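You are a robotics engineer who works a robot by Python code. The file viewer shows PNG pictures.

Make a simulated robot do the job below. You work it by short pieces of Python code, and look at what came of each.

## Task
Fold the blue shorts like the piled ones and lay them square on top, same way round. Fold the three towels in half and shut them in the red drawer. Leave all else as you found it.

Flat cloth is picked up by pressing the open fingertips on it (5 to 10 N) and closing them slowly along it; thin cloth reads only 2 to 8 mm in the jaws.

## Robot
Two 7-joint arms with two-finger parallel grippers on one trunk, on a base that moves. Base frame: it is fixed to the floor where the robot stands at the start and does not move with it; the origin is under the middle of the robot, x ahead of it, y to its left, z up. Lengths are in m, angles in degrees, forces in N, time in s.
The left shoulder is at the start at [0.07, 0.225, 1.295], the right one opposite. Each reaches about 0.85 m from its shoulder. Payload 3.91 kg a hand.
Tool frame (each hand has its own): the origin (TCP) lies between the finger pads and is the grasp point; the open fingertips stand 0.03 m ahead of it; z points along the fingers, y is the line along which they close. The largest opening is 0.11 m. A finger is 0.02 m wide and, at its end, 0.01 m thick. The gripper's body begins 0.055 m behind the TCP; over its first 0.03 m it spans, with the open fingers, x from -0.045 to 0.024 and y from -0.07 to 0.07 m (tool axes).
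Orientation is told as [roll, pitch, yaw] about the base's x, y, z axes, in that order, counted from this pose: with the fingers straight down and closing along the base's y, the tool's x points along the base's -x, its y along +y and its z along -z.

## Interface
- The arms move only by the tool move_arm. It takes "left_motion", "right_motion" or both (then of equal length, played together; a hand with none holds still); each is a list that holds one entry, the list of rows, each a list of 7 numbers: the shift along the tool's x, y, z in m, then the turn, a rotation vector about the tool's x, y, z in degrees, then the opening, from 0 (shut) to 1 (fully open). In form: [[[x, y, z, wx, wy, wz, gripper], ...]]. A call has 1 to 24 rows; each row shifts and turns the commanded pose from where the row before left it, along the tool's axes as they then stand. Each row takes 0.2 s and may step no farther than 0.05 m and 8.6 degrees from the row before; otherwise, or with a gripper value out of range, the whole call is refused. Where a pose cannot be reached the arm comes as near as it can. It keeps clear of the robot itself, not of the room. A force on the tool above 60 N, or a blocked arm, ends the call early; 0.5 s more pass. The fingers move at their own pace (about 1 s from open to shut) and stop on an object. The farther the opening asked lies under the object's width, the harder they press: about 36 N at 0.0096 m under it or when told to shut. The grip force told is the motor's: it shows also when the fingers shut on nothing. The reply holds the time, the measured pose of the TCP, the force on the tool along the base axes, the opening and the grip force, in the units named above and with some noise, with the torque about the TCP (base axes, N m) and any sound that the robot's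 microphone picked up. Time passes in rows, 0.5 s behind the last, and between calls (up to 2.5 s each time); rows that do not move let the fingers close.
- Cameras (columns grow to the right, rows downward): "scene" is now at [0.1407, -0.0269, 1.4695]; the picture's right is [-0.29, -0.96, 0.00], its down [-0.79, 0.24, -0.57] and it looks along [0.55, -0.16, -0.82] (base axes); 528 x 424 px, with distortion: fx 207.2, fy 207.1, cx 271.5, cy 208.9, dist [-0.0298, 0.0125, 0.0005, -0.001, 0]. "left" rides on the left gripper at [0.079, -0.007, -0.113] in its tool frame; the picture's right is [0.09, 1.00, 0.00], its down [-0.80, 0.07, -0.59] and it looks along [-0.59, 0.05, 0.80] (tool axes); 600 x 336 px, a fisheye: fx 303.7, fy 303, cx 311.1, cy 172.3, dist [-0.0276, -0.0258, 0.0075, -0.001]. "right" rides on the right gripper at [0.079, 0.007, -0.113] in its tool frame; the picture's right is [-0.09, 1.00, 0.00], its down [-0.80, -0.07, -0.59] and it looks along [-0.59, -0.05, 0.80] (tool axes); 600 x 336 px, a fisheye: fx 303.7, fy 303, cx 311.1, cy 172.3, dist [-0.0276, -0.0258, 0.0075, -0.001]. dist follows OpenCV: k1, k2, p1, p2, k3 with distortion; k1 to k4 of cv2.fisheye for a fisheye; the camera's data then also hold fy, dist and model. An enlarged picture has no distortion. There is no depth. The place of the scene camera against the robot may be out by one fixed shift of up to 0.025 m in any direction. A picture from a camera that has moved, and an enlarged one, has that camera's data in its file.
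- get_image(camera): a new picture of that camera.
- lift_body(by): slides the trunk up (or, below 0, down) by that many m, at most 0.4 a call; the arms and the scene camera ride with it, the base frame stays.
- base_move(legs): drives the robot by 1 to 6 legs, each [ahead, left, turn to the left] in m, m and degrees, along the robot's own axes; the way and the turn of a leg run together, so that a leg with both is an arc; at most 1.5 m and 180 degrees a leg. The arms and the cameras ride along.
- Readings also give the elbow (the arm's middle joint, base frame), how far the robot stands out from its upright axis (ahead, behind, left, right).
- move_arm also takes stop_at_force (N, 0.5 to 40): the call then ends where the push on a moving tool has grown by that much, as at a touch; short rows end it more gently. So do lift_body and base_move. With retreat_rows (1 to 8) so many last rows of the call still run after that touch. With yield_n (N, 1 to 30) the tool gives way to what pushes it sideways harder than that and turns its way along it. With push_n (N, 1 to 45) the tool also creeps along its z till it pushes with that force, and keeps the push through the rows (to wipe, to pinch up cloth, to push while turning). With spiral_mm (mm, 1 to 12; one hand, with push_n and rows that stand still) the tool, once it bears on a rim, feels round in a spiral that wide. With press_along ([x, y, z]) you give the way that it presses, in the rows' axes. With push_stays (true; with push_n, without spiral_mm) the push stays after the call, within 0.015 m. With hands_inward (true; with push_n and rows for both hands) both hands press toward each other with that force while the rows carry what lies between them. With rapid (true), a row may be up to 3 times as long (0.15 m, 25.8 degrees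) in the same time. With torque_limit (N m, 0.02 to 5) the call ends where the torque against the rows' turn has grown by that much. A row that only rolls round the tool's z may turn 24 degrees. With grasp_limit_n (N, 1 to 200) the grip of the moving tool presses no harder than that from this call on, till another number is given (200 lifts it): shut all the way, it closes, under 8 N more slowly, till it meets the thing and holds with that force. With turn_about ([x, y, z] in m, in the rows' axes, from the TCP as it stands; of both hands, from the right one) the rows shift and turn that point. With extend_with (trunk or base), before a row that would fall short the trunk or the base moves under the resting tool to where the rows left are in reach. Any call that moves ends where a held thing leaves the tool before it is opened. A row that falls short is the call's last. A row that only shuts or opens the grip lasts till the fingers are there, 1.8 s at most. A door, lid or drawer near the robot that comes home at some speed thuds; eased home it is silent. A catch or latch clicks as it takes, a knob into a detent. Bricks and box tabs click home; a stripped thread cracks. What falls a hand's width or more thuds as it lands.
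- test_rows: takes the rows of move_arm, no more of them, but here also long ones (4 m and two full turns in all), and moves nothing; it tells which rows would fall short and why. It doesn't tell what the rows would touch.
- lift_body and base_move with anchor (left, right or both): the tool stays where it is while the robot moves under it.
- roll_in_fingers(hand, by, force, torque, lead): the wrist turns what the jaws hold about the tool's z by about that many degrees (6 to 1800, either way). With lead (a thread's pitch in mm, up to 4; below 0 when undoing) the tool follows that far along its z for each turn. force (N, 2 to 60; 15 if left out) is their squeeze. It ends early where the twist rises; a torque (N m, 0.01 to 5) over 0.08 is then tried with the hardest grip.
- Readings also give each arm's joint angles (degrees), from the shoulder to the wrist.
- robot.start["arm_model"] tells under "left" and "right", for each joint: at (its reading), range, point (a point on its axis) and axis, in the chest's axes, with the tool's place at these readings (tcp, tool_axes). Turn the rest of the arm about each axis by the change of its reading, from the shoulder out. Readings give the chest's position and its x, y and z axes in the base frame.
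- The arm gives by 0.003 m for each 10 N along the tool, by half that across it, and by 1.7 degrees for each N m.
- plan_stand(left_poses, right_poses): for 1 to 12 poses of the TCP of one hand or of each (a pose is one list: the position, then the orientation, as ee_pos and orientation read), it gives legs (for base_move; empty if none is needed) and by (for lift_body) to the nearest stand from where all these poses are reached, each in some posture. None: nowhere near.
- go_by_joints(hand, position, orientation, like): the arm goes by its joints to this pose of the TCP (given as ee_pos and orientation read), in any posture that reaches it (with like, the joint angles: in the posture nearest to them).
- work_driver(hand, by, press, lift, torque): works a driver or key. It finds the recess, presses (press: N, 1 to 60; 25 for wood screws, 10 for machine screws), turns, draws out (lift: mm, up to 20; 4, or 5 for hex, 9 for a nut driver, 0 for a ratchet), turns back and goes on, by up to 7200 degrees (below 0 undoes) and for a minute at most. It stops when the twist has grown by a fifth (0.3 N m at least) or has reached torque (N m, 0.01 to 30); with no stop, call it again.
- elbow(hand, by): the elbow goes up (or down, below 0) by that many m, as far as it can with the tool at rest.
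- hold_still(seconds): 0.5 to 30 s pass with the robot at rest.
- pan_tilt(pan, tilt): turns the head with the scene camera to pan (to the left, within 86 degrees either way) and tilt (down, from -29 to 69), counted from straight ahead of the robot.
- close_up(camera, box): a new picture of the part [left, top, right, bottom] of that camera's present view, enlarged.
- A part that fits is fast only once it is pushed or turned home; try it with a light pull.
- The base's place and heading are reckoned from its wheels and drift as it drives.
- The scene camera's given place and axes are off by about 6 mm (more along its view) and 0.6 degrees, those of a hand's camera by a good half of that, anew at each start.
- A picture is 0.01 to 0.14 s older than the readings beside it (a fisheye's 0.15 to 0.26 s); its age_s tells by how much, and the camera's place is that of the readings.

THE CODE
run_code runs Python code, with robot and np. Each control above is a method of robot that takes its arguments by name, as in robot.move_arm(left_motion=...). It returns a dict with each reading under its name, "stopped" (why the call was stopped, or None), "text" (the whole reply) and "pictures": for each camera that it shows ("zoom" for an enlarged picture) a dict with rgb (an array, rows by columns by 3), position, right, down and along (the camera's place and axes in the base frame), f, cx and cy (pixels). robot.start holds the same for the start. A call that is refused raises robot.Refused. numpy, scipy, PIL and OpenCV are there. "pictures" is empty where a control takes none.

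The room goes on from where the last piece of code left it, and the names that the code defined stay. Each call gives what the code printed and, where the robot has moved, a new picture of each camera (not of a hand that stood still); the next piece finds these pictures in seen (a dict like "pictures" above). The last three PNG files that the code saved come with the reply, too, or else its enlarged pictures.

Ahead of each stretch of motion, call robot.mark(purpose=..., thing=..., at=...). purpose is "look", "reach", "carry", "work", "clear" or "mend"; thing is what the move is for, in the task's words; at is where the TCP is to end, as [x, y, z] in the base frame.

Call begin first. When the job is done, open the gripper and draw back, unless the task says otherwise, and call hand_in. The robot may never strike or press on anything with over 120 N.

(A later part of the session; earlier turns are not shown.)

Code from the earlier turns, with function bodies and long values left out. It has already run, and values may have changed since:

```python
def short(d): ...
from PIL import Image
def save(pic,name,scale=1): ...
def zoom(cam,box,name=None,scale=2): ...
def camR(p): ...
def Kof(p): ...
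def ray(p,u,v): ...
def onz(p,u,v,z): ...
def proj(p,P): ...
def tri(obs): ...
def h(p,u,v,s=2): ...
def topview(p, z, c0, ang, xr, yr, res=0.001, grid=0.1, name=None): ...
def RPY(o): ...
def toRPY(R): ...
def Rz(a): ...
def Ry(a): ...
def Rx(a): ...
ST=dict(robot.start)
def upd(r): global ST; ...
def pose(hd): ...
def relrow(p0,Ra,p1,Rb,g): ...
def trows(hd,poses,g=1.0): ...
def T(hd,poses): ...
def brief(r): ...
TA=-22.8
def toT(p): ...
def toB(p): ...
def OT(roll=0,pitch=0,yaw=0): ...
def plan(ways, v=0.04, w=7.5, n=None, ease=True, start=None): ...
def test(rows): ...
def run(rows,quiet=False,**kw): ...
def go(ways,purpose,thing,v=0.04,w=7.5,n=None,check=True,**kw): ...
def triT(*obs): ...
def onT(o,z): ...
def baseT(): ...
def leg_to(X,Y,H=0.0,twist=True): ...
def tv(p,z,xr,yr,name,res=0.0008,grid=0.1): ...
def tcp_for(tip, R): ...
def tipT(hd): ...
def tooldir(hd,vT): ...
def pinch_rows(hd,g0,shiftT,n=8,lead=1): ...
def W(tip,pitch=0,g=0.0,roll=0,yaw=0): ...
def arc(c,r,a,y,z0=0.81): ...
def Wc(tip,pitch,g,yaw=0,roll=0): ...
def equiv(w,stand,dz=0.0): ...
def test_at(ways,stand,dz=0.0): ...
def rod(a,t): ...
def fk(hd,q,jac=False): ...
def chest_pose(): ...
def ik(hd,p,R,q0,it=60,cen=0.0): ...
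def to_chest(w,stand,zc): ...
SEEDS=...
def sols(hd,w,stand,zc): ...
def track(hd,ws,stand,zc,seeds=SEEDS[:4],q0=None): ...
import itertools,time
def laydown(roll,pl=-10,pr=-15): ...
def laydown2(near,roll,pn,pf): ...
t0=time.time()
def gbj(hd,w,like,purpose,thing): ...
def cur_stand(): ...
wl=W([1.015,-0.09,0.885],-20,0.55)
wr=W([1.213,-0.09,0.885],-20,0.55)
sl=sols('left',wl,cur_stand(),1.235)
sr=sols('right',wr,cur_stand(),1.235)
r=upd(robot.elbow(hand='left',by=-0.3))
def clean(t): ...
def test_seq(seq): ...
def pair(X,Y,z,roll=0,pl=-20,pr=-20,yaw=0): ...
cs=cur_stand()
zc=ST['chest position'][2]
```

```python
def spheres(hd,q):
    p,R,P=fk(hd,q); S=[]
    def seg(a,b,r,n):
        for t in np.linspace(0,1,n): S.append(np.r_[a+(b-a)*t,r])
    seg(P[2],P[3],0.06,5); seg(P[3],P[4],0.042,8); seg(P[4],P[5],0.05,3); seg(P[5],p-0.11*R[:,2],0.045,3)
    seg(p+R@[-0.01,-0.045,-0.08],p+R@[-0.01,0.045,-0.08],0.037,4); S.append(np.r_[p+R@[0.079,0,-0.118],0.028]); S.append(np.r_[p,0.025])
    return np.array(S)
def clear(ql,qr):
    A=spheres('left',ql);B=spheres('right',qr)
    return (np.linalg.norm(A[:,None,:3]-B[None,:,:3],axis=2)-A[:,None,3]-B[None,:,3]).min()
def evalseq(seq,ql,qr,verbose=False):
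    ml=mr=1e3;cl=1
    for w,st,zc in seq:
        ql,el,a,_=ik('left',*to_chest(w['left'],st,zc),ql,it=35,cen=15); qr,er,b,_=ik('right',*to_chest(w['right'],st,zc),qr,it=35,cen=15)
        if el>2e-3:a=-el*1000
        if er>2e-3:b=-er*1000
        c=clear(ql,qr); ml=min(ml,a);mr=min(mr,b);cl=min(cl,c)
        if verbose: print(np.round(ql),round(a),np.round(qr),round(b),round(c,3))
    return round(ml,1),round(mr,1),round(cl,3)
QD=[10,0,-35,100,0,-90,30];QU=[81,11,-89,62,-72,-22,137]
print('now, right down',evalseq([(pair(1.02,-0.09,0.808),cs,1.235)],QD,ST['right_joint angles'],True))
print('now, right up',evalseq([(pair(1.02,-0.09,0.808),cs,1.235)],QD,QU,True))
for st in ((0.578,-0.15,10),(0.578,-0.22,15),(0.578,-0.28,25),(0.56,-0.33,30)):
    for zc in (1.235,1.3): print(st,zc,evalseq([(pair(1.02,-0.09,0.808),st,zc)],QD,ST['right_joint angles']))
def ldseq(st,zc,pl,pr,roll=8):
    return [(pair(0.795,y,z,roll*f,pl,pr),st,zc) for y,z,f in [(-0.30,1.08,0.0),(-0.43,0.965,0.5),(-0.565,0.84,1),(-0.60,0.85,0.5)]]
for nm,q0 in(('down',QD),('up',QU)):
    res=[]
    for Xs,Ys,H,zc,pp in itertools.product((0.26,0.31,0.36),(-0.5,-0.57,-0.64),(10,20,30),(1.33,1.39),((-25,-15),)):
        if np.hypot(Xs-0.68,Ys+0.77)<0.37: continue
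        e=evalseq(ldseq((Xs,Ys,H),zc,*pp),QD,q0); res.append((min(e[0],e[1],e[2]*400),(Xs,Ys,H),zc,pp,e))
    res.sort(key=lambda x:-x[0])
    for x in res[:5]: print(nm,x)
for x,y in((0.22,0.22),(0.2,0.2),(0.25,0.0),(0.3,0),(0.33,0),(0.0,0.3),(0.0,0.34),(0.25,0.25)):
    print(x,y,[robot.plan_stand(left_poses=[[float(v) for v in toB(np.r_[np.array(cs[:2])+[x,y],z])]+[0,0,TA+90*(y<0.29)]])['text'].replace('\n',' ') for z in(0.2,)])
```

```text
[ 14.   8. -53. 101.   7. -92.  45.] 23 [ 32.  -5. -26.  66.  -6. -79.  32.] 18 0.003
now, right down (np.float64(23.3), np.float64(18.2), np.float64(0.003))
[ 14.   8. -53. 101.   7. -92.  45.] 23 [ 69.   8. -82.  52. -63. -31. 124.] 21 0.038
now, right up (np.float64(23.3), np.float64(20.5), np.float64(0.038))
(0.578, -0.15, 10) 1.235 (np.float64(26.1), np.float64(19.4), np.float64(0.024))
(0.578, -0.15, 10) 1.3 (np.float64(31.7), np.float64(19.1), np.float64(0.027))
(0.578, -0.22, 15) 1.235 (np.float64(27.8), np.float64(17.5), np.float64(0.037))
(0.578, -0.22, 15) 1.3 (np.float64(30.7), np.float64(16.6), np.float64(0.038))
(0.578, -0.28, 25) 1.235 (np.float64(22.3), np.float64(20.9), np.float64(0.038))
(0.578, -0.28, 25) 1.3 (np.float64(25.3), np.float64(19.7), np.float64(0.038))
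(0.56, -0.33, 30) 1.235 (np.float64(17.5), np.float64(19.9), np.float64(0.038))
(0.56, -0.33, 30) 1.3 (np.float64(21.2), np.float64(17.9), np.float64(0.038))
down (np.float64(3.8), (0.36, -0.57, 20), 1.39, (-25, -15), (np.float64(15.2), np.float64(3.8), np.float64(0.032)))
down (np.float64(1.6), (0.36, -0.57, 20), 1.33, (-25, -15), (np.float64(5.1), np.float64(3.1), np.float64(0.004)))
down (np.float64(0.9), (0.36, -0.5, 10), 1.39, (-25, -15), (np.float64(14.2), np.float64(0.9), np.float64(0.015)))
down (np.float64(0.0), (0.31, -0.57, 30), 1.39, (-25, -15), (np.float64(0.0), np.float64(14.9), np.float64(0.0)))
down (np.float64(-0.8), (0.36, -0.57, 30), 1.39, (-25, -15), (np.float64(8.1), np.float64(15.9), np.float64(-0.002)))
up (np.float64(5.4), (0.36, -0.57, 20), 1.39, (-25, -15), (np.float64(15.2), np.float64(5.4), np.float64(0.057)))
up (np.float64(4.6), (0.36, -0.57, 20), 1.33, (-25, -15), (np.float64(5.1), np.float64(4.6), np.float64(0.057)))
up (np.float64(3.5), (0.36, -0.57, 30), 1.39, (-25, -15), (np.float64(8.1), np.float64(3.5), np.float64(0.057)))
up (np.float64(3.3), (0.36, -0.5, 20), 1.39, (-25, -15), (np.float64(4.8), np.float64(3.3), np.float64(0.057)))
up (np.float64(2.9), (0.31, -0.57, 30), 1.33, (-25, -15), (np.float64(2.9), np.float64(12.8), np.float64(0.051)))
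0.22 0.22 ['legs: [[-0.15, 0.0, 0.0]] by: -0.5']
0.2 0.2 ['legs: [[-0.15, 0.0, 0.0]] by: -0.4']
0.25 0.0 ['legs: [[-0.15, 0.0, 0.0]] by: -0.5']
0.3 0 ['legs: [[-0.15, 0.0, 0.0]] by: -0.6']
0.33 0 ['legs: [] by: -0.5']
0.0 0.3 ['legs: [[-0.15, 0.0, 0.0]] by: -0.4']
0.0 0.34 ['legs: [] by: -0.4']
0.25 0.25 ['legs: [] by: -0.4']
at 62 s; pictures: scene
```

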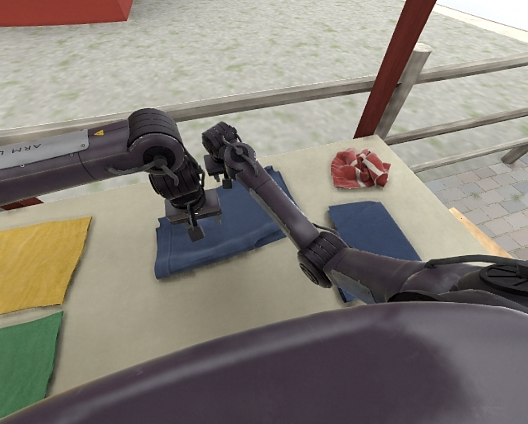

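```python
lg=leg_to(0.575,-0.28,22);print(lg)
robot.mark(purpose='reach',thing='blue shorts',at=[float(x) for x in toB([1.18,-0.075,0.915])])
r=upd(robot.base_move(legs=[lg]));brief(r);print(baseT(),tipT('left'),tipT('right'))
cs=cur_stand();zc=ST['chest position'][2]
ST2=(0.37,-0.57,22)
for pl,pr in((-20,-20),(-25,-15)):
  for z2 in (1.35,1.39):
    seq=[(pair(1.02,-0.09,z,0,pl,pr),cs,zc) for z in (0.87,0.84,0.808)]+[(pair(1.02,-0.09,z,0,pl,pr),cs,z2) for z in (1.0,1.04,1.085)]+ldseq(ST2,z2,pl,pr)
    print(pl,pr,z2,test_seq(seq))
```

```text
[-0.04637052505517357, -0.2191460388263704, 21.7]
{'clock': 64.2, 'stopped': None, 'robot x, y, heading': [0.4235, -0.4859, -1.2], 'chest position': [0.4266, -0.4844, 1.2344]}
left T [ 0.97  -0.068  0.95 ] rpyT [ 0.3 -8.1 21.5] F [-0.3, -0.8, 0.4] w 0.0594 0.1 q [91.3, 25.1, -95.2, 106.2, -84.2, -8.4, 171.0] elb [0.7797 0.1553 1.239 ]
right T [ 1.1722 -0.0846  0.9148] rpyT [ -0.1 -20.1  21.6] F [0.5, 1.6, 0.4] w 0.0621 0.0 q [33.0, -5.8, -24.2, 77.2, -1.7, -91.1, 26.4] elb [ 0.8745 -0.3668  0.995 ]
(array([ 0.5787, -0.2838]), 21.6) [ 0.9683 -0.0685  0.9195] [ 1.1765 -0.0829  0.8846]
-20 -20 1.35 left hand would fall short: row 9, 10 (row 9: the arm would meet the robot's body; short by 0.004 m and 0.0 degrees; no clear posture reaches the last pose from here; it does with the base 0.0 m ahead and -0.1 to the left; it does with the tool turned by [-13.0, -6.0, -4.0] degrees about the base axes)
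-20 -20 1.39 left hand would fall short: row 9 (row 9: the arm would meet the robot's body; short by 0.003 m and 0.0 degrees; no clear posture reaches the last pose from here; it does with the base -0.071 m ahead and -0.071 to the left; it does with the tool turned by [-13.0, 6.0, -5.0] degrees about the base axes)
-25 -15 1.35 left hand would fall short: row 10 (row 10: the arm would meet the robot's body; short by 0.024 m and 3.0 degrees; the last pose is in reach with the trunk moved by 0.05 m)
-25 -15 1.39 every row is in reach
at 64 s; pictures: scene, right, left
```

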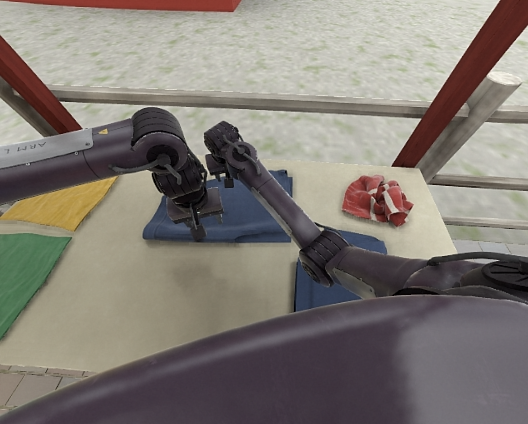

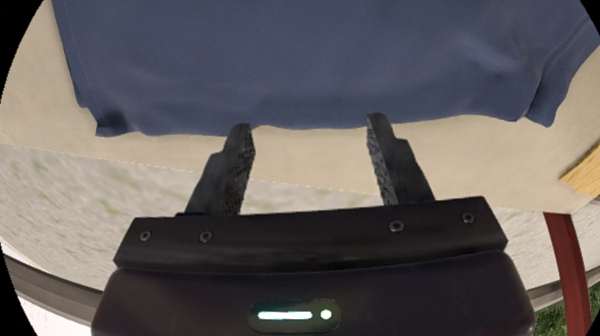

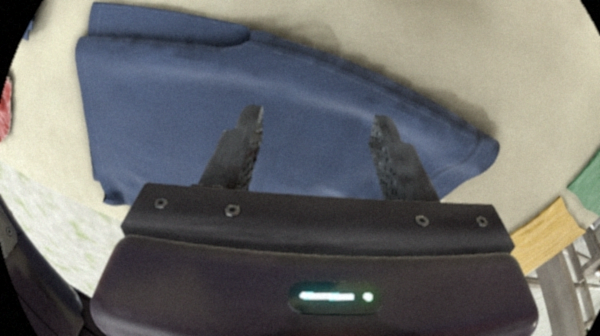

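```python
P5=dict(seen)
Image.fromarray(np.vstack([tv(P5[c],0.808,(0.93,1.35),(-0.45,0.3),None,res=0.0008,grid=0.05) for c in ('scene','left','right')])).save('top.png')
```

```text
at 64 s; pictures: top.png
```

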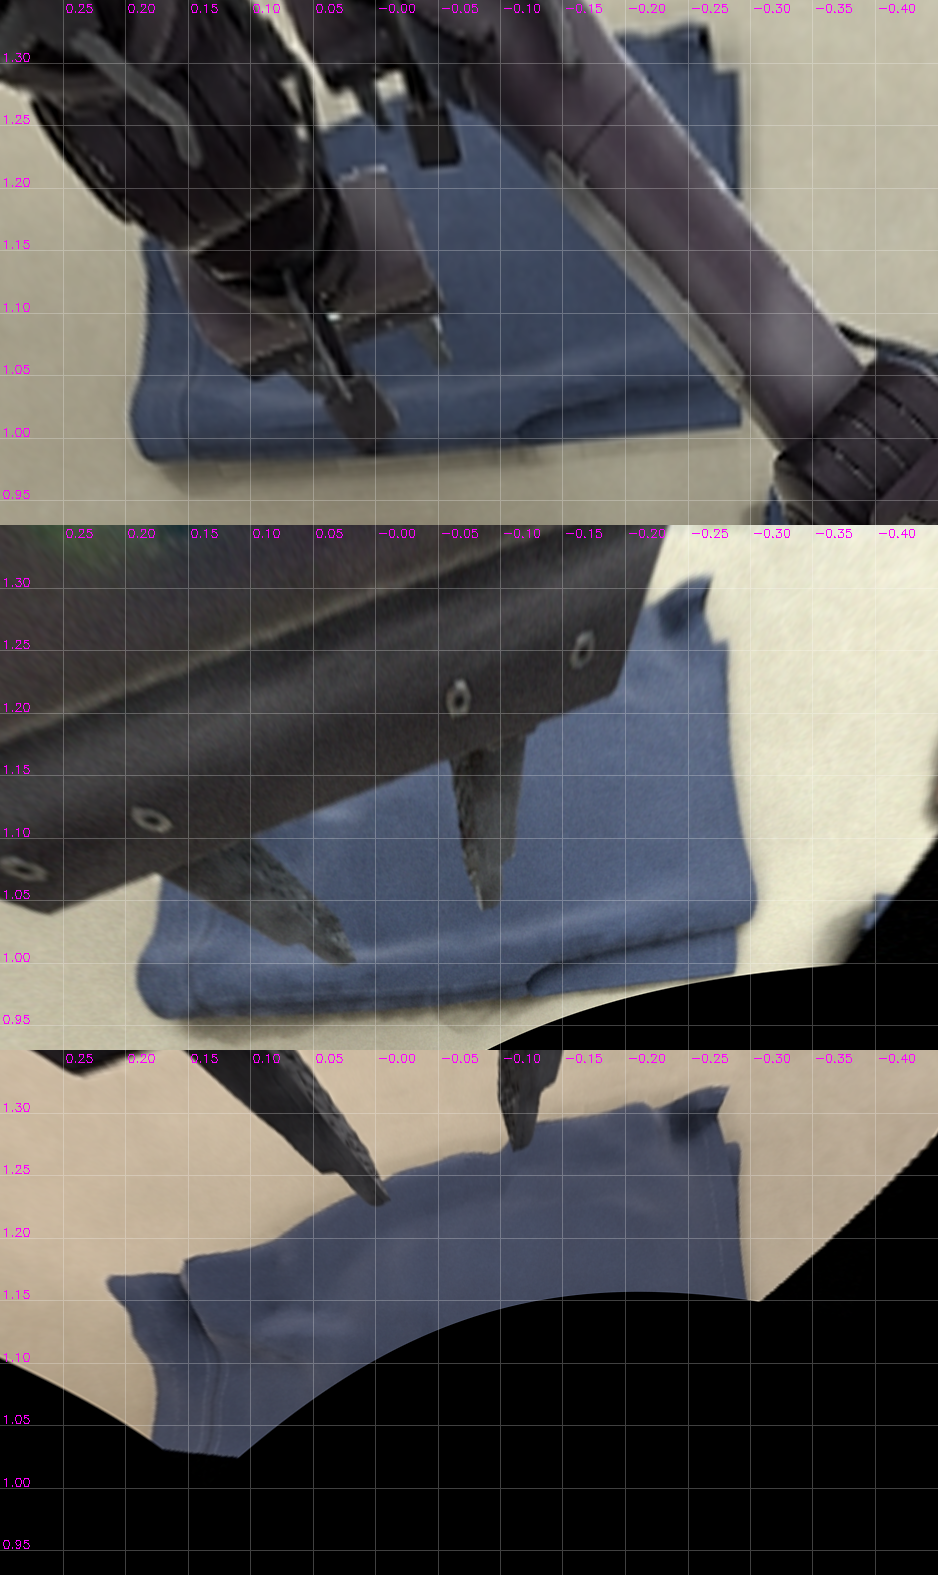

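```python
PL,PR=-25,-15
ways={'left':[W([1.008,-0.088,0.86],PL*0.8,0.55,0,4),W([1.015,-0.091,0.816],PL,0.55)],'right':[W([1.21,-0.087,0.85],PR,0.55,0,4),W([1.214,-0.088,0.816],PR,0.55)]}
r=go(ways,'reach','blue shorts',v=0.025,w=6)
def press(hands,g,n=6,F=8):
    # straight down for every hand (press_along is in the rows' axes)
    pa=np.mean([tooldir(hd,[0,0,-1]) for hd in hands],0); pa=[float(x) for x in pa/np.linalg.norm(pa)]
    return run({hd:[[0,0,0,0,0,0,g]]*n for hd in hands},push_n=F,press_along=pa),pa
if r: r,pa=press(['left','right'],0.55,7)
print(tipT('left'),tipT('right'))
```

```text
{'clock': 66.2, 'stopped': None, 'robot x, y, heading': [0.4235, -0.486, -1.2], 'chest position': [0.427, -0.4842, 1.2336]}
left T [ 1.0081 -0.0905  0.8461] rpyT [ -0.1 -24.9  -0.1] F [-2.7, 0.2, 2.0] w 0.0594 0.1 q [83.0, 25.1, -109.5, 103.8, -53.4, -31.7, 140.1] elb [0.7766 0.1551 1.193 ]
right T [ 1.2126 -0.0879  0.8469] rpyT [  0.2 -14.8  -0.3] F [2.3, 0.3, 0.4] w 0.0621 0.0 q [42.0, -8.9, -24.1, 52.2, 8.2, -83.3, 38.1] elb [ 0.9    -0.3398  1.027 ]
>> left joints allow a turn about the tool's z of: [340.0, -220.0]
>> right joints allow a turn about the tool's z of: [60.0, -350.0]
{'clock': 68.3, 'stopped': None, 'robot x, y, heading': [0.4236, -0.486, -1.2], 'chest position': [0.4263, -0.4843, 1.2336]}
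left T [ 1.0085 -0.0909  0.8381] rpyT [ -0.1 -24.9   0. ] F [-2.8, 0.8, 4.0] w 0.0594 0.1 q [82.1, 24.8, -110.0, 102.8, -52.2, -32.1, 139.1] elb [0.777  0.1541 1.188 ]
right T [ 1.2111 -0.0874  0.8358] rpyT [  0.1 -15.2  -0.1] F [2.2, -3.0, 6.6] w 0.0602 0.1 q [41.6, -9.0, -24.6, 50.8, 8.4, -81.4, 38.4] elb [ 0.8987 -0.3393  1.025 ]
>> left_mean force: [-2.75, 0.37, 3.08]
>> right_mean force: [1.6, -1.04, 4.03]
>> left joints allow a turn about the tool's z of: [330.0, -210.0]
>> right joints allow a turn about the tool's z of: [50.0, -350.0]
[ 1.0157 -0.0909  0.8084] [ 1.2132 -0.0874  0.8053]
at 68 s; pictures: scene, right, left
```

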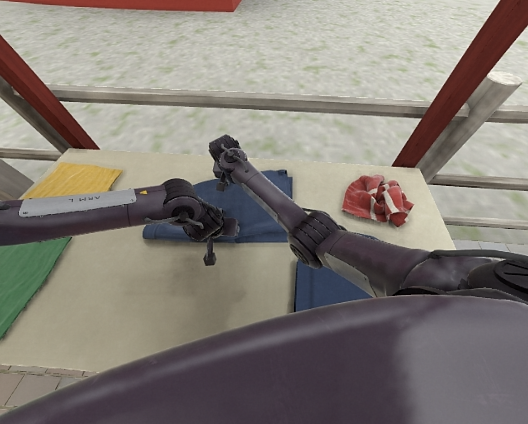

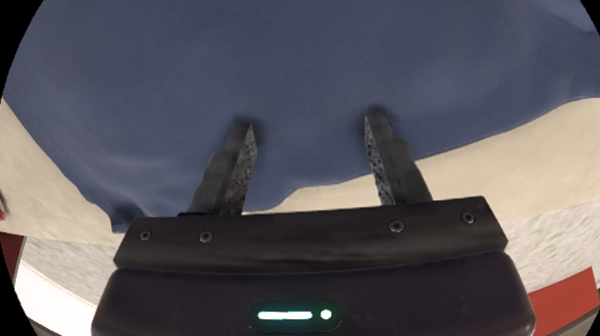

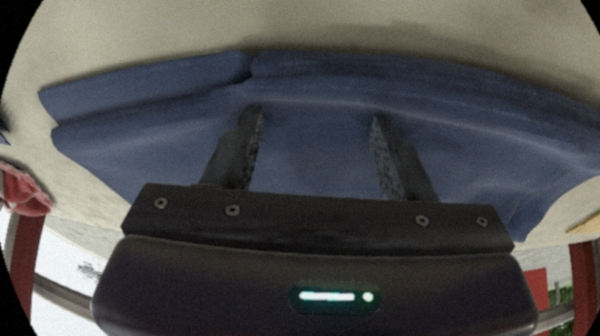

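```python
robot.mark(purpose='work',thing='blue shorts',at=[float(x) for x in pose('right')[0]])
r=run({hd:pinch_rows(hd,0.55,[0,0,0],n=10,lead=5) for hd in('left','right')},push_n=10,press_along=pa)
print(tipT('left'),tipT('right'))
save(robot.get_image(camera='left')['pictures']['left'],'l.png',2);save(robot.get_image(camera='right')['pictures']['right'],'r.png',2)
```

```text
{'clock': 74.3, 'stopped': None, 'robot x, y, heading': [0.4236, -0.486, -1.2], 'chest position': [0.4242, -0.4845, 1.2337]}
left T [ 1.0101 -0.092   0.8372] rpyT [ -0.1 -25.7   0.2] F [-0.4, 0.0, 9.8] w 0.0086 29.8 q [81.4, 24.8, -109.8, 102.4, -51.4, -33.0, 138.5] elb [0.7761 0.1537 1.185 ]
right T [ 1.2106 -0.0874  0.8355] rpyT [  0.2 -15.2   0. ] F [-1.1, -2.1, 10.9] w 0.0076 31.8 q [41.8, -9.2, -24.4, 50.2, 8.3, -81.0, 38.2] elb [ 0.8983 -0.3383  1.026 ]
>> left_mean force: [-1.86, 1.29, 9.17]
>> right_mean force: [-0.55, -2.05, 9.81]
>> left joints allow a turn about the tool's z of: [330.0, -210.0]
>> right joints allow a turn about the tool's z of: [50.0, -350.0]
[ 1.0177 -0.092   0.8076] [ 1.2126 -0.0873  0.805 ]
at 74 s; pictures: scene, right, left, l.png, r.png
```

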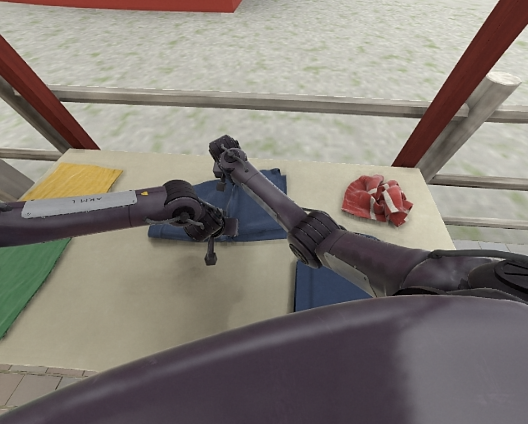

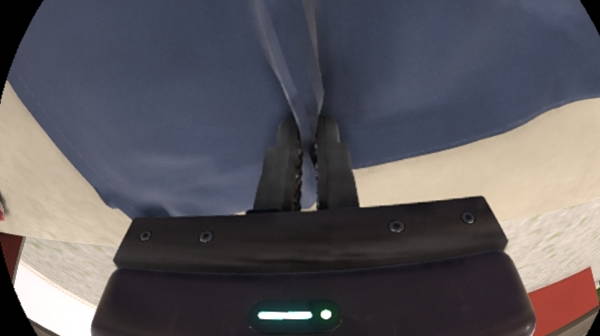

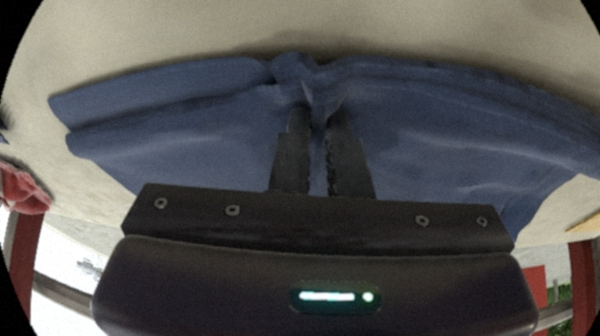

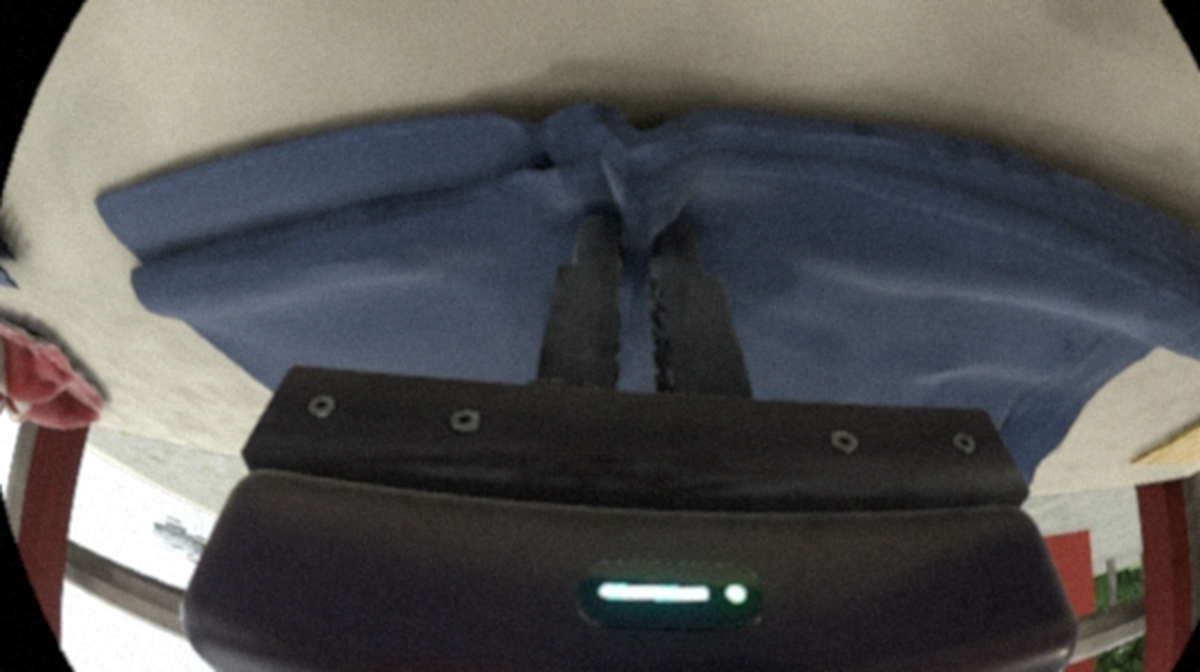

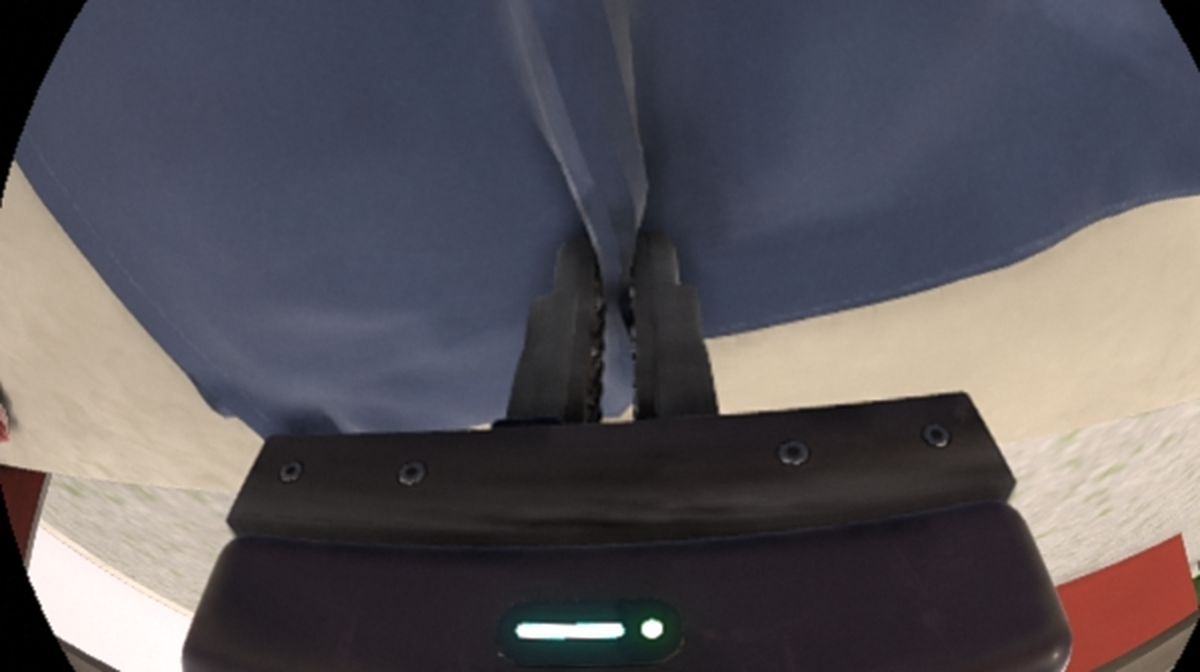

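```python
robot.mark(purpose='carry',thing='blue shorts',at=[float(x) for x in pose('right')[0]+[0,0,0.16]])
r=upd(robot.lift_body(by=0.16));brief(r);print(tipT('left'),tipT('right'))
zoom('scene',[130,150,330,310],'z1.png',2)
```

```text
{'clock': 76.8, 'stopped': None, 'robot x, y, heading': [0.4235, -0.486, -1.2], 'chest position': [0.4284, -0.4841, 1.3945]}
left T [ 1.0099 -0.0902  0.9917] rpyT [  0.1 -25.2   0.1] F [1.2, -1.4, -0.4] w 0.0081 28.5 q [81.0, 24.7, -110.3, 102.2, -51.1, -33.2, 138.3] elb [0.7764 0.1528 1.344 ]
right T [ 1.2111 -0.0873  0.9891] rpyT [  0.1 -14.9  -0. ] F [-1.0, 1.0, -1.2] w 0.0076 30.9 q [41.3, -9.2, -24.4, 50.2, 8.4, -80.6, 38.2] elb [ 0.8965 -0.3391  1.185 ]
[ 1.0172 -0.0901  0.962 ] [ 1.213  -0.0873  0.9586]
at 77 s; pictures: scene, right, left, z1.png
```

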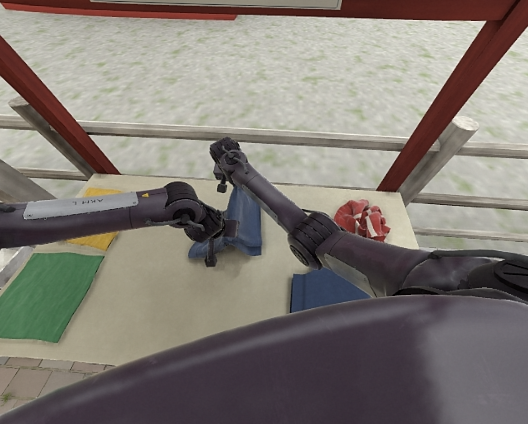

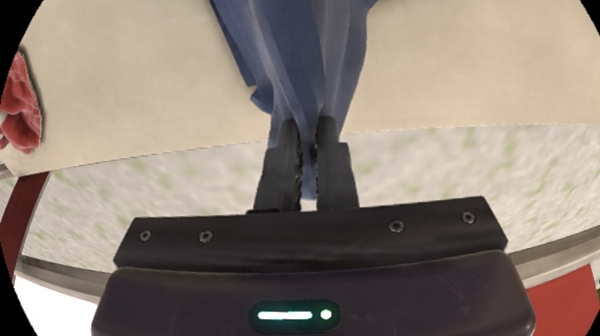

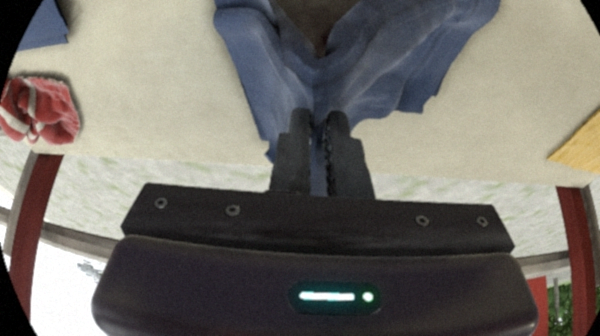

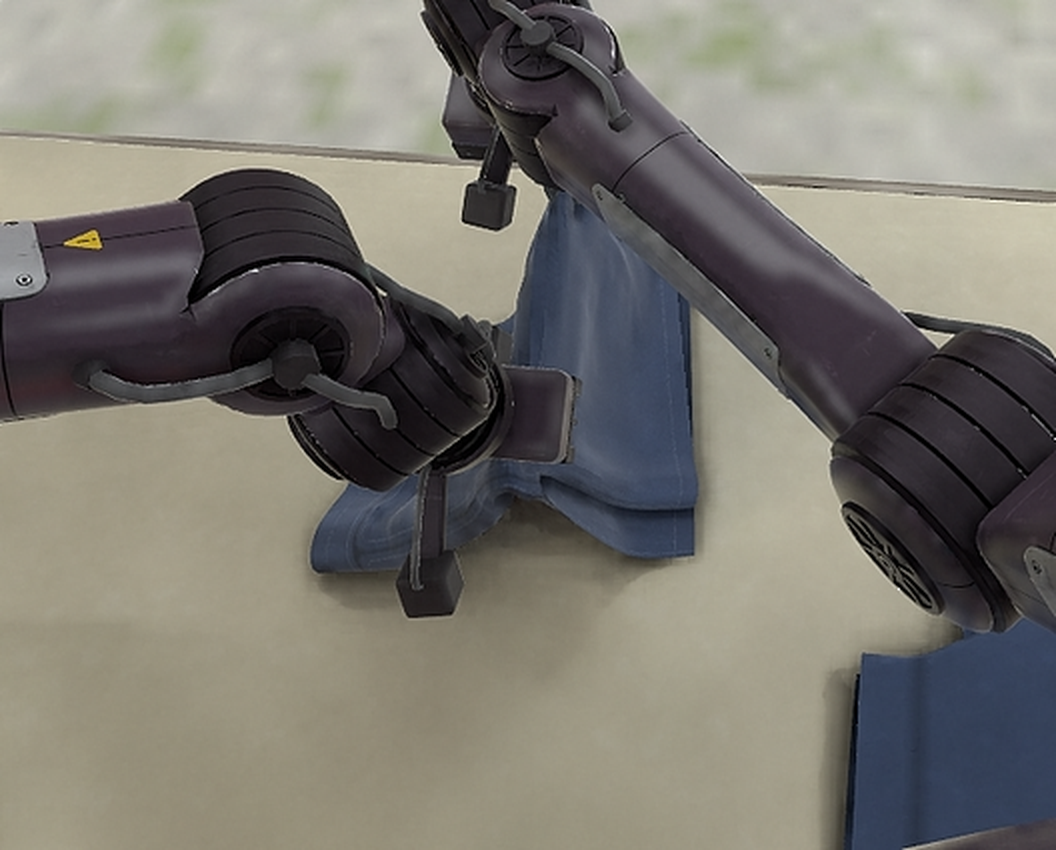

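```python
ways={'left':[W([1.017,-0.075,1.03],PL),W([1.012,-0.02,1.095],PL)],'right':[W([1.213,-0.072,1.03],PR),W([1.208,-0.018,1.095],PR)]}
r=go(ways,'carry','blue shorts',v=0.03,w=6)
print(tipT('left'),tipT('right'))
zoom('scene',[110,130,310,300],'z1.png',2);zoom('left',[170,0,450,80],'z2.png',1.6)
```

```text
{'clock': 79.4, 'stopped': None, 'robot x, y, heading': [0.4235, -0.486, -1.2], 'chest position': [0.4284, -0.4831, 1.3937]}
left T [ 1.0052 -0.0197  1.1247] rpyT [ -0.1 -24.9  -0.3] F [-1.3, 0.8, -0.7] w 0.0081 28.5 q [94.7, 39.9, -99.9, 114.3, -66.3, -19.3, 139.7] elb [0.7198 0.205  1.41  ]
right T [ 1.2059 -0.0175  1.1261] rpyT [  0.1 -14.9  -0. ] F [-1.3, -0.6, -1.0] w 0.0076 30.5 q [56.3, -16.8, -25.0, 45.8, 10.0, -92.9, 40.1] elb [ 0.9186 -0.2886  1.251 ]
>> left joints allow a turn about the tool's z of: [330.0, -30.0]
>> right joints allow a turn about the tool's z of: [20.0, -270.0]
[ 1.0124 -0.0198  1.095 ] [ 1.2078 -0.0174  1.0956]
at 80 s; pictures: scene, right, left, z1.png, z2.png
```

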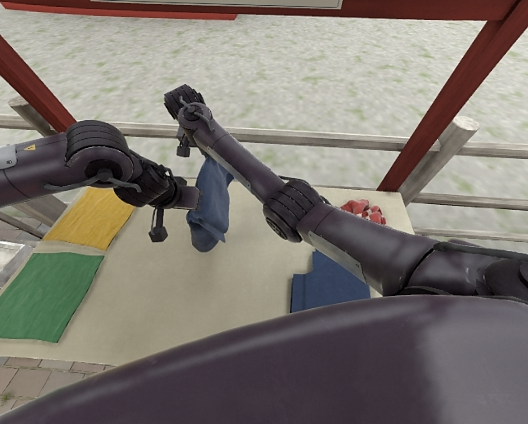

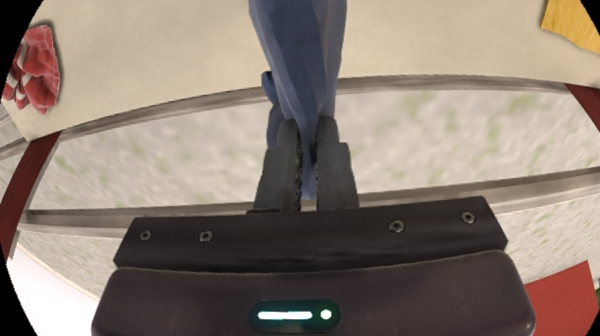

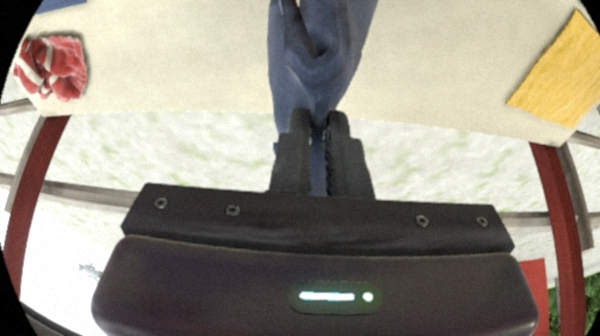

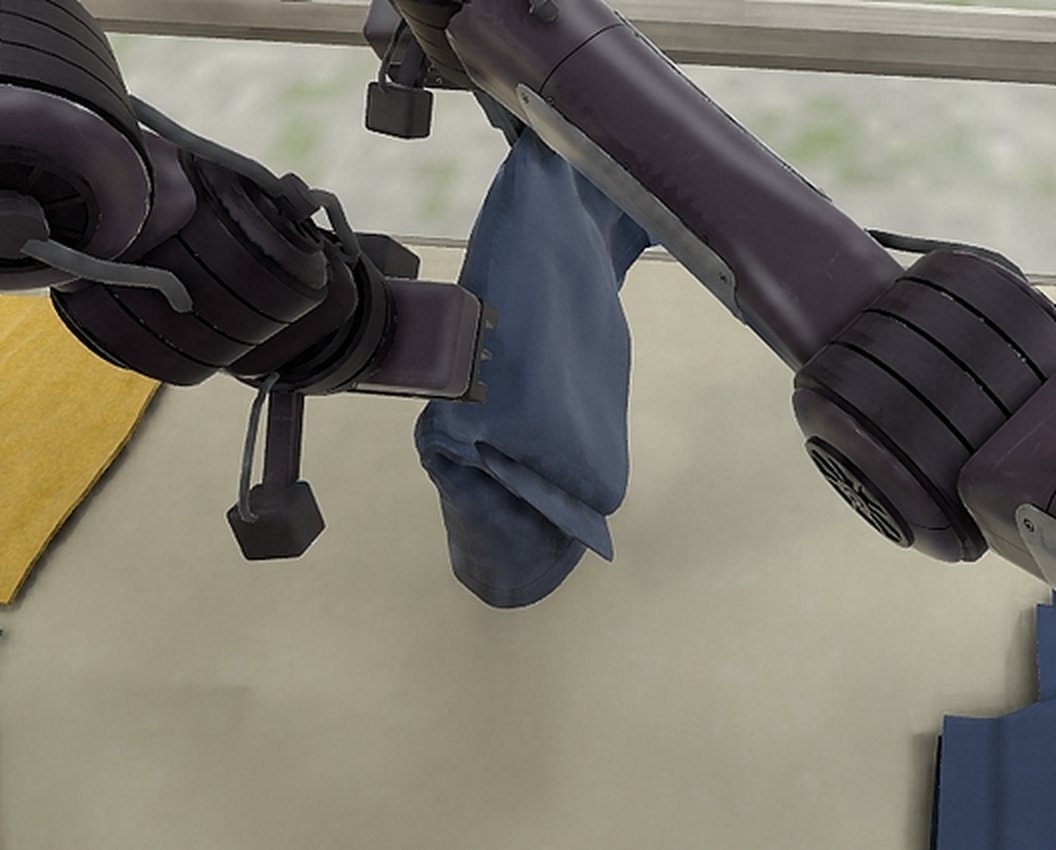

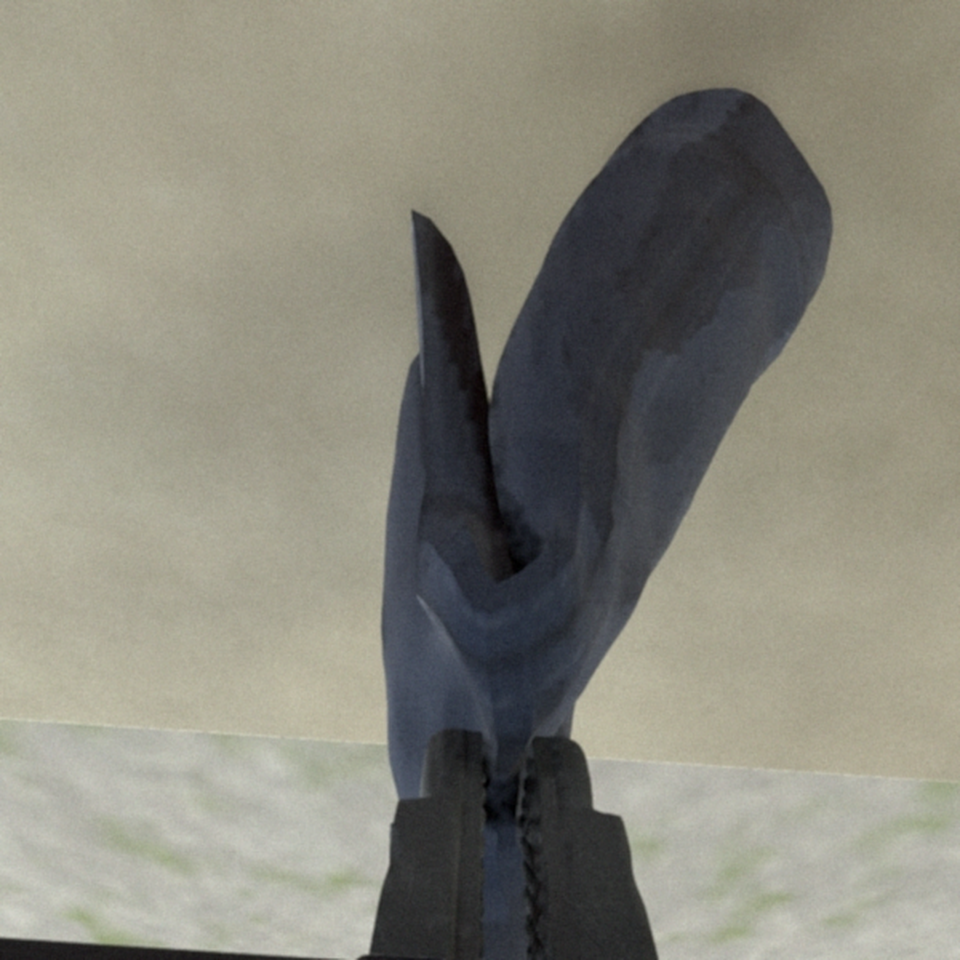

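```python
DP=[(-0.235,1.06,0),(-0.30,1.008,0),(-0.40,0.965,0.3),(-0.48,0.905,0.7),(-0.56,0.842,1)]
for st in ((0.37,-0.50,15),(0.37,-0.52,18),(0.37,-0.52,22),(0.37,-0.54,22),(0.39,-0.52,20),(0.39,-0.54,20),(0.35,-0.54,20)):
    for zc in (1.394,):
        seq=[(pair(0.795,y,z,8*f,PL,PR),st,zc) for y,z,f in DP]
        print(st,zc,test_seq(seq)[:420])
```

```text
(0.37, -0.5, 15) 1.394 left hand would fall short: row 5 (row 5: the arm would meet the robot's body; short by 0.016 m and 0.0 degrees; another posture of the arm reaches the last pose)
right hand would fall short: row 1 (row 1: the arm would meet the robot's body; short by 0.033 m and 2.0 degrees; another posture of the arm reaches the last pose)
(0.37, -0.52, 18) 1.394 left hand would fall short: row 5 (row 5: the arm would meet the robot's body; short by 0.012 m and 0.0 degrees; another posture of the arm reaches the last pose)
right hand would fall short: row 1 (row 1: the arm would meet the robot's body; short by 0.024 m and 1.0 degrees; another posture of the arm reaches the last pose)
(0.37, -0.52, 22) 1.394 left hand would fall short: row 5 (row 5: the arm would meet the robot's body; short by 0.037 m and 1.0 degrees; no clear posture reaches the last pose from here; it does with the base -0.071 m ahead and -0.071 to the left; it does with the tool turned by [-13.0, 5.0, -6.0] degrees about the base axes)
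(0.37, -0.54, 22) 1.394 left hand would fall short: row 5 (row 5: the arm would meet the robot's body; short by 0.016 m and 0.0 degrees; another posture of the arm reaches the last pose)
right hand would fall short: row 1 (row 1: the arm would meet the robot's body; short by 0.012 m and 0.0 degrees; another posture of the arm reaches the last pose)
(0.39, -0.52, 20) 1.394 left hand would fall short: row 5 (row 5: the arm would meet the robot's body; short by 0.026 m and 1.0 degrees; another posture of the arm reaches the last pose)
(0.39, -0.54, 20) 1.394 right hand would fall short: row 1 (row 1: the arm would meet the robot's body; short by 0.025 m and 1.0 degrees; another posture of the arm reaches the last pose)
(0.35, -0.54, 20) 1.394 left hand would fall short: row 5 (row 5: the arm would meet the robot's body; short by 0.012 m and 0.0 degrees; another posture of the arm reaches the last pose)
right hand would fall short: row 1, 2 (row 1: the arm would meet the robot's body; short by 0.034 m and 1.0 degrees; another posture of the arm reaches the last pose)
at 83 s; pictures: scene
```

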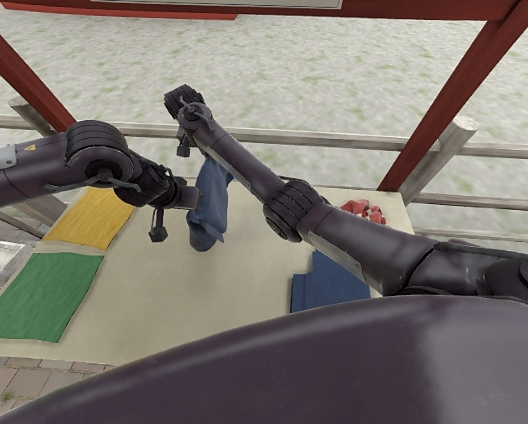

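```python
lg=leg_to(0.36,-0.465,21.6);print(lg)
robot.mark(purpose='carry',thing='blue shorts',at=[float(x) for x in toB([0.987,-0.2,1.126])])
r=upd(robot.base_move(legs=[lg]));brief(r);print(baseT(),tipT('left'),tipT('right'))
P6=dict(seen)
Image.fromarray(np.vstack([tv(P6[c],0.82,(0.68,1.15),(-0.75,-0.05),None,res=0.0009,grid=0.05) for c in ('scene','left','right')])).save('top.png')
```

```text
[-0.2700435175935133, -0.08784660755634788, 6.66133814775094e-16]
{'clock': 85.4, 'stopped': None, 'robot x, y, heading': [0.149, -0.5646, -1.8], 'chest position': [0.1523, -0.5651, 1.3937]}
left T [ 0.7839 -0.2041  1.126 ] rpyT [ -0.  -25.   -0.6] F [-1.1, 1.1, -0.4] w 0.0081 27.9 q [94.7, 40.1, -99.9, 114.4, -66.4, -19.3, 139.7] elb [0.4999 0.0236 1.411 ]
right T [ 0.9847 -0.203   1.1265] rpyT [  0.1 -15.   -0.3] F [-1.5, -0.4, -0.6] w 0.0076 30.9 q [56.3, -16.9, -25.0, 45.7, 10.0, -92.8, 40.1] elb [ 0.6963 -0.472   1.251 ]
(array([ 0.3561, -0.4627]), 21.0) [ 0.7912 -0.2041  1.0963] [ 0.9867 -0.2029  1.096 ]
at 86 s; pictures: scene, right, left, top.png
```

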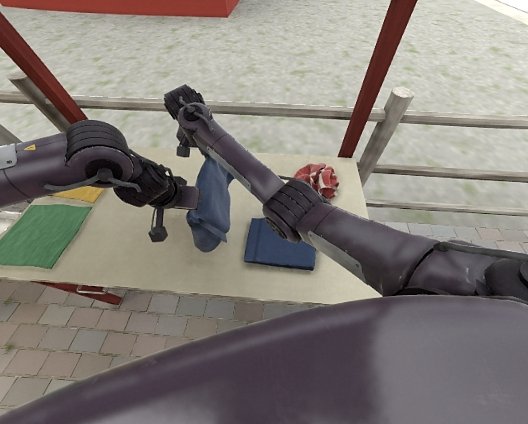

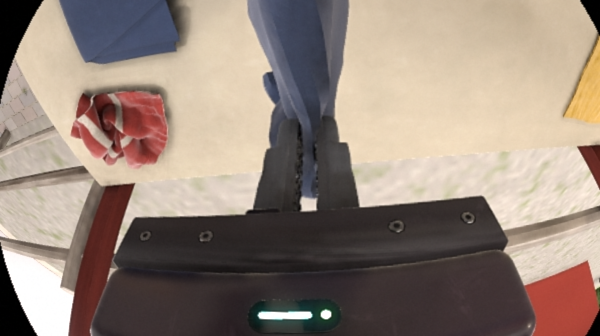

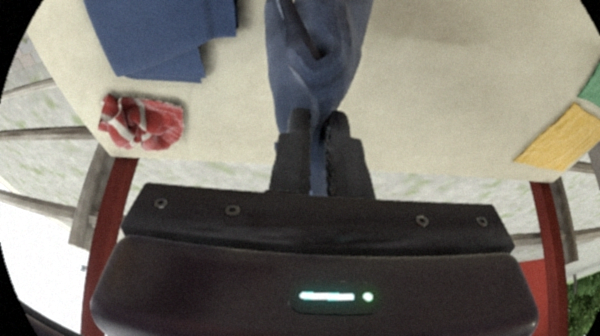

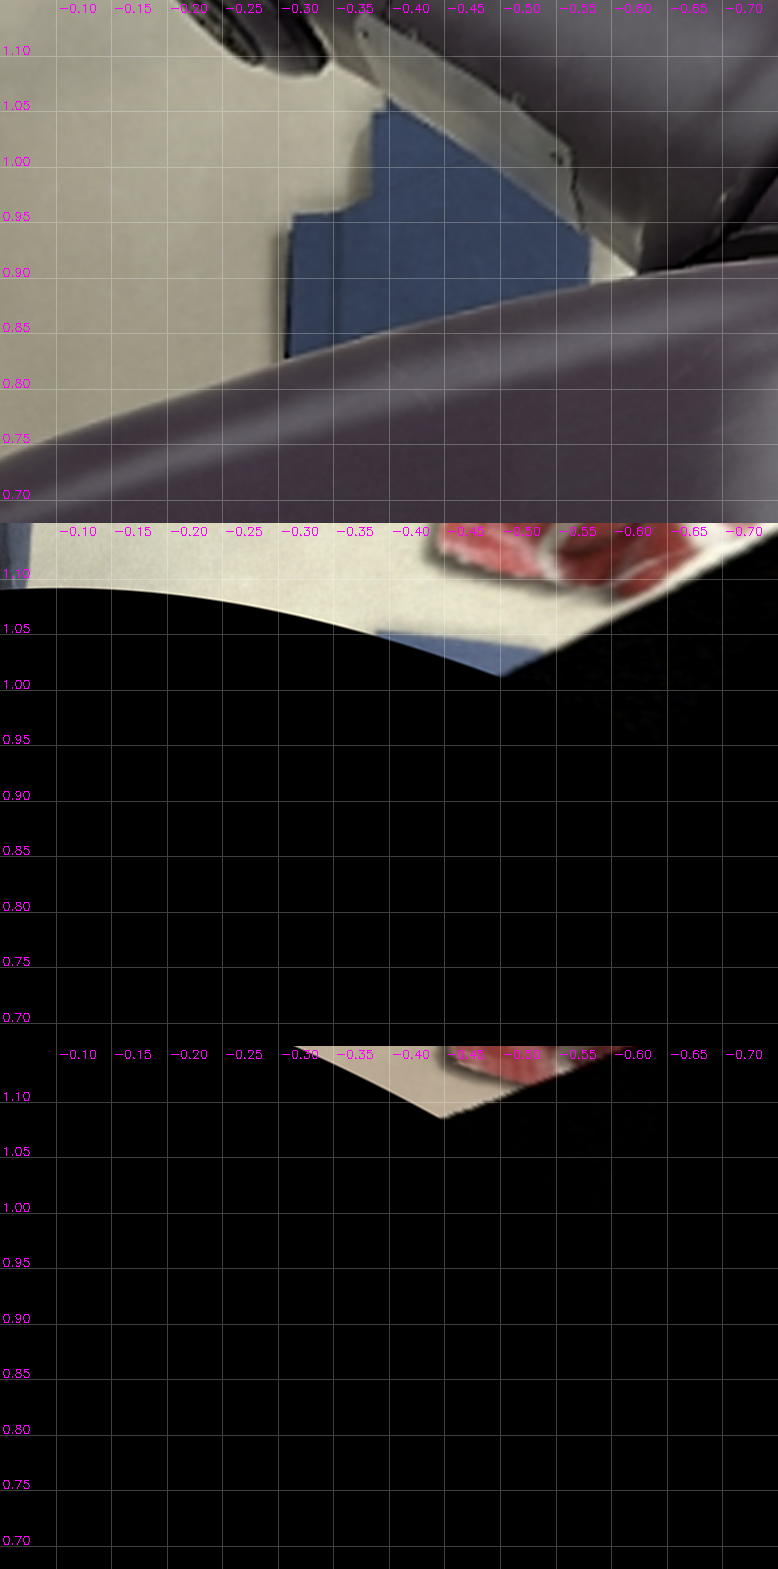

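```python
def fresh(cams=('scene','left','right')): return {c:robot.get_image(camera=c)['pictures'][c] for c in cams}
P6=fresh()
Image.fromarray(np.vstack([tv(P6[c],0.82,(0.68,1.15),(-0.75,-0.05),None,res=0.0009,grid=0.05) for c in ('scene','left','right')])).save('top.png')
z6=zoom('scene',[175,150,335,285],'z1.png',2)
z6l=zoom('left',[60,0,300,60],'z2.png',1.6)
```

```text
at 90 s; pictures: top.png, z1.png, z2.png
```

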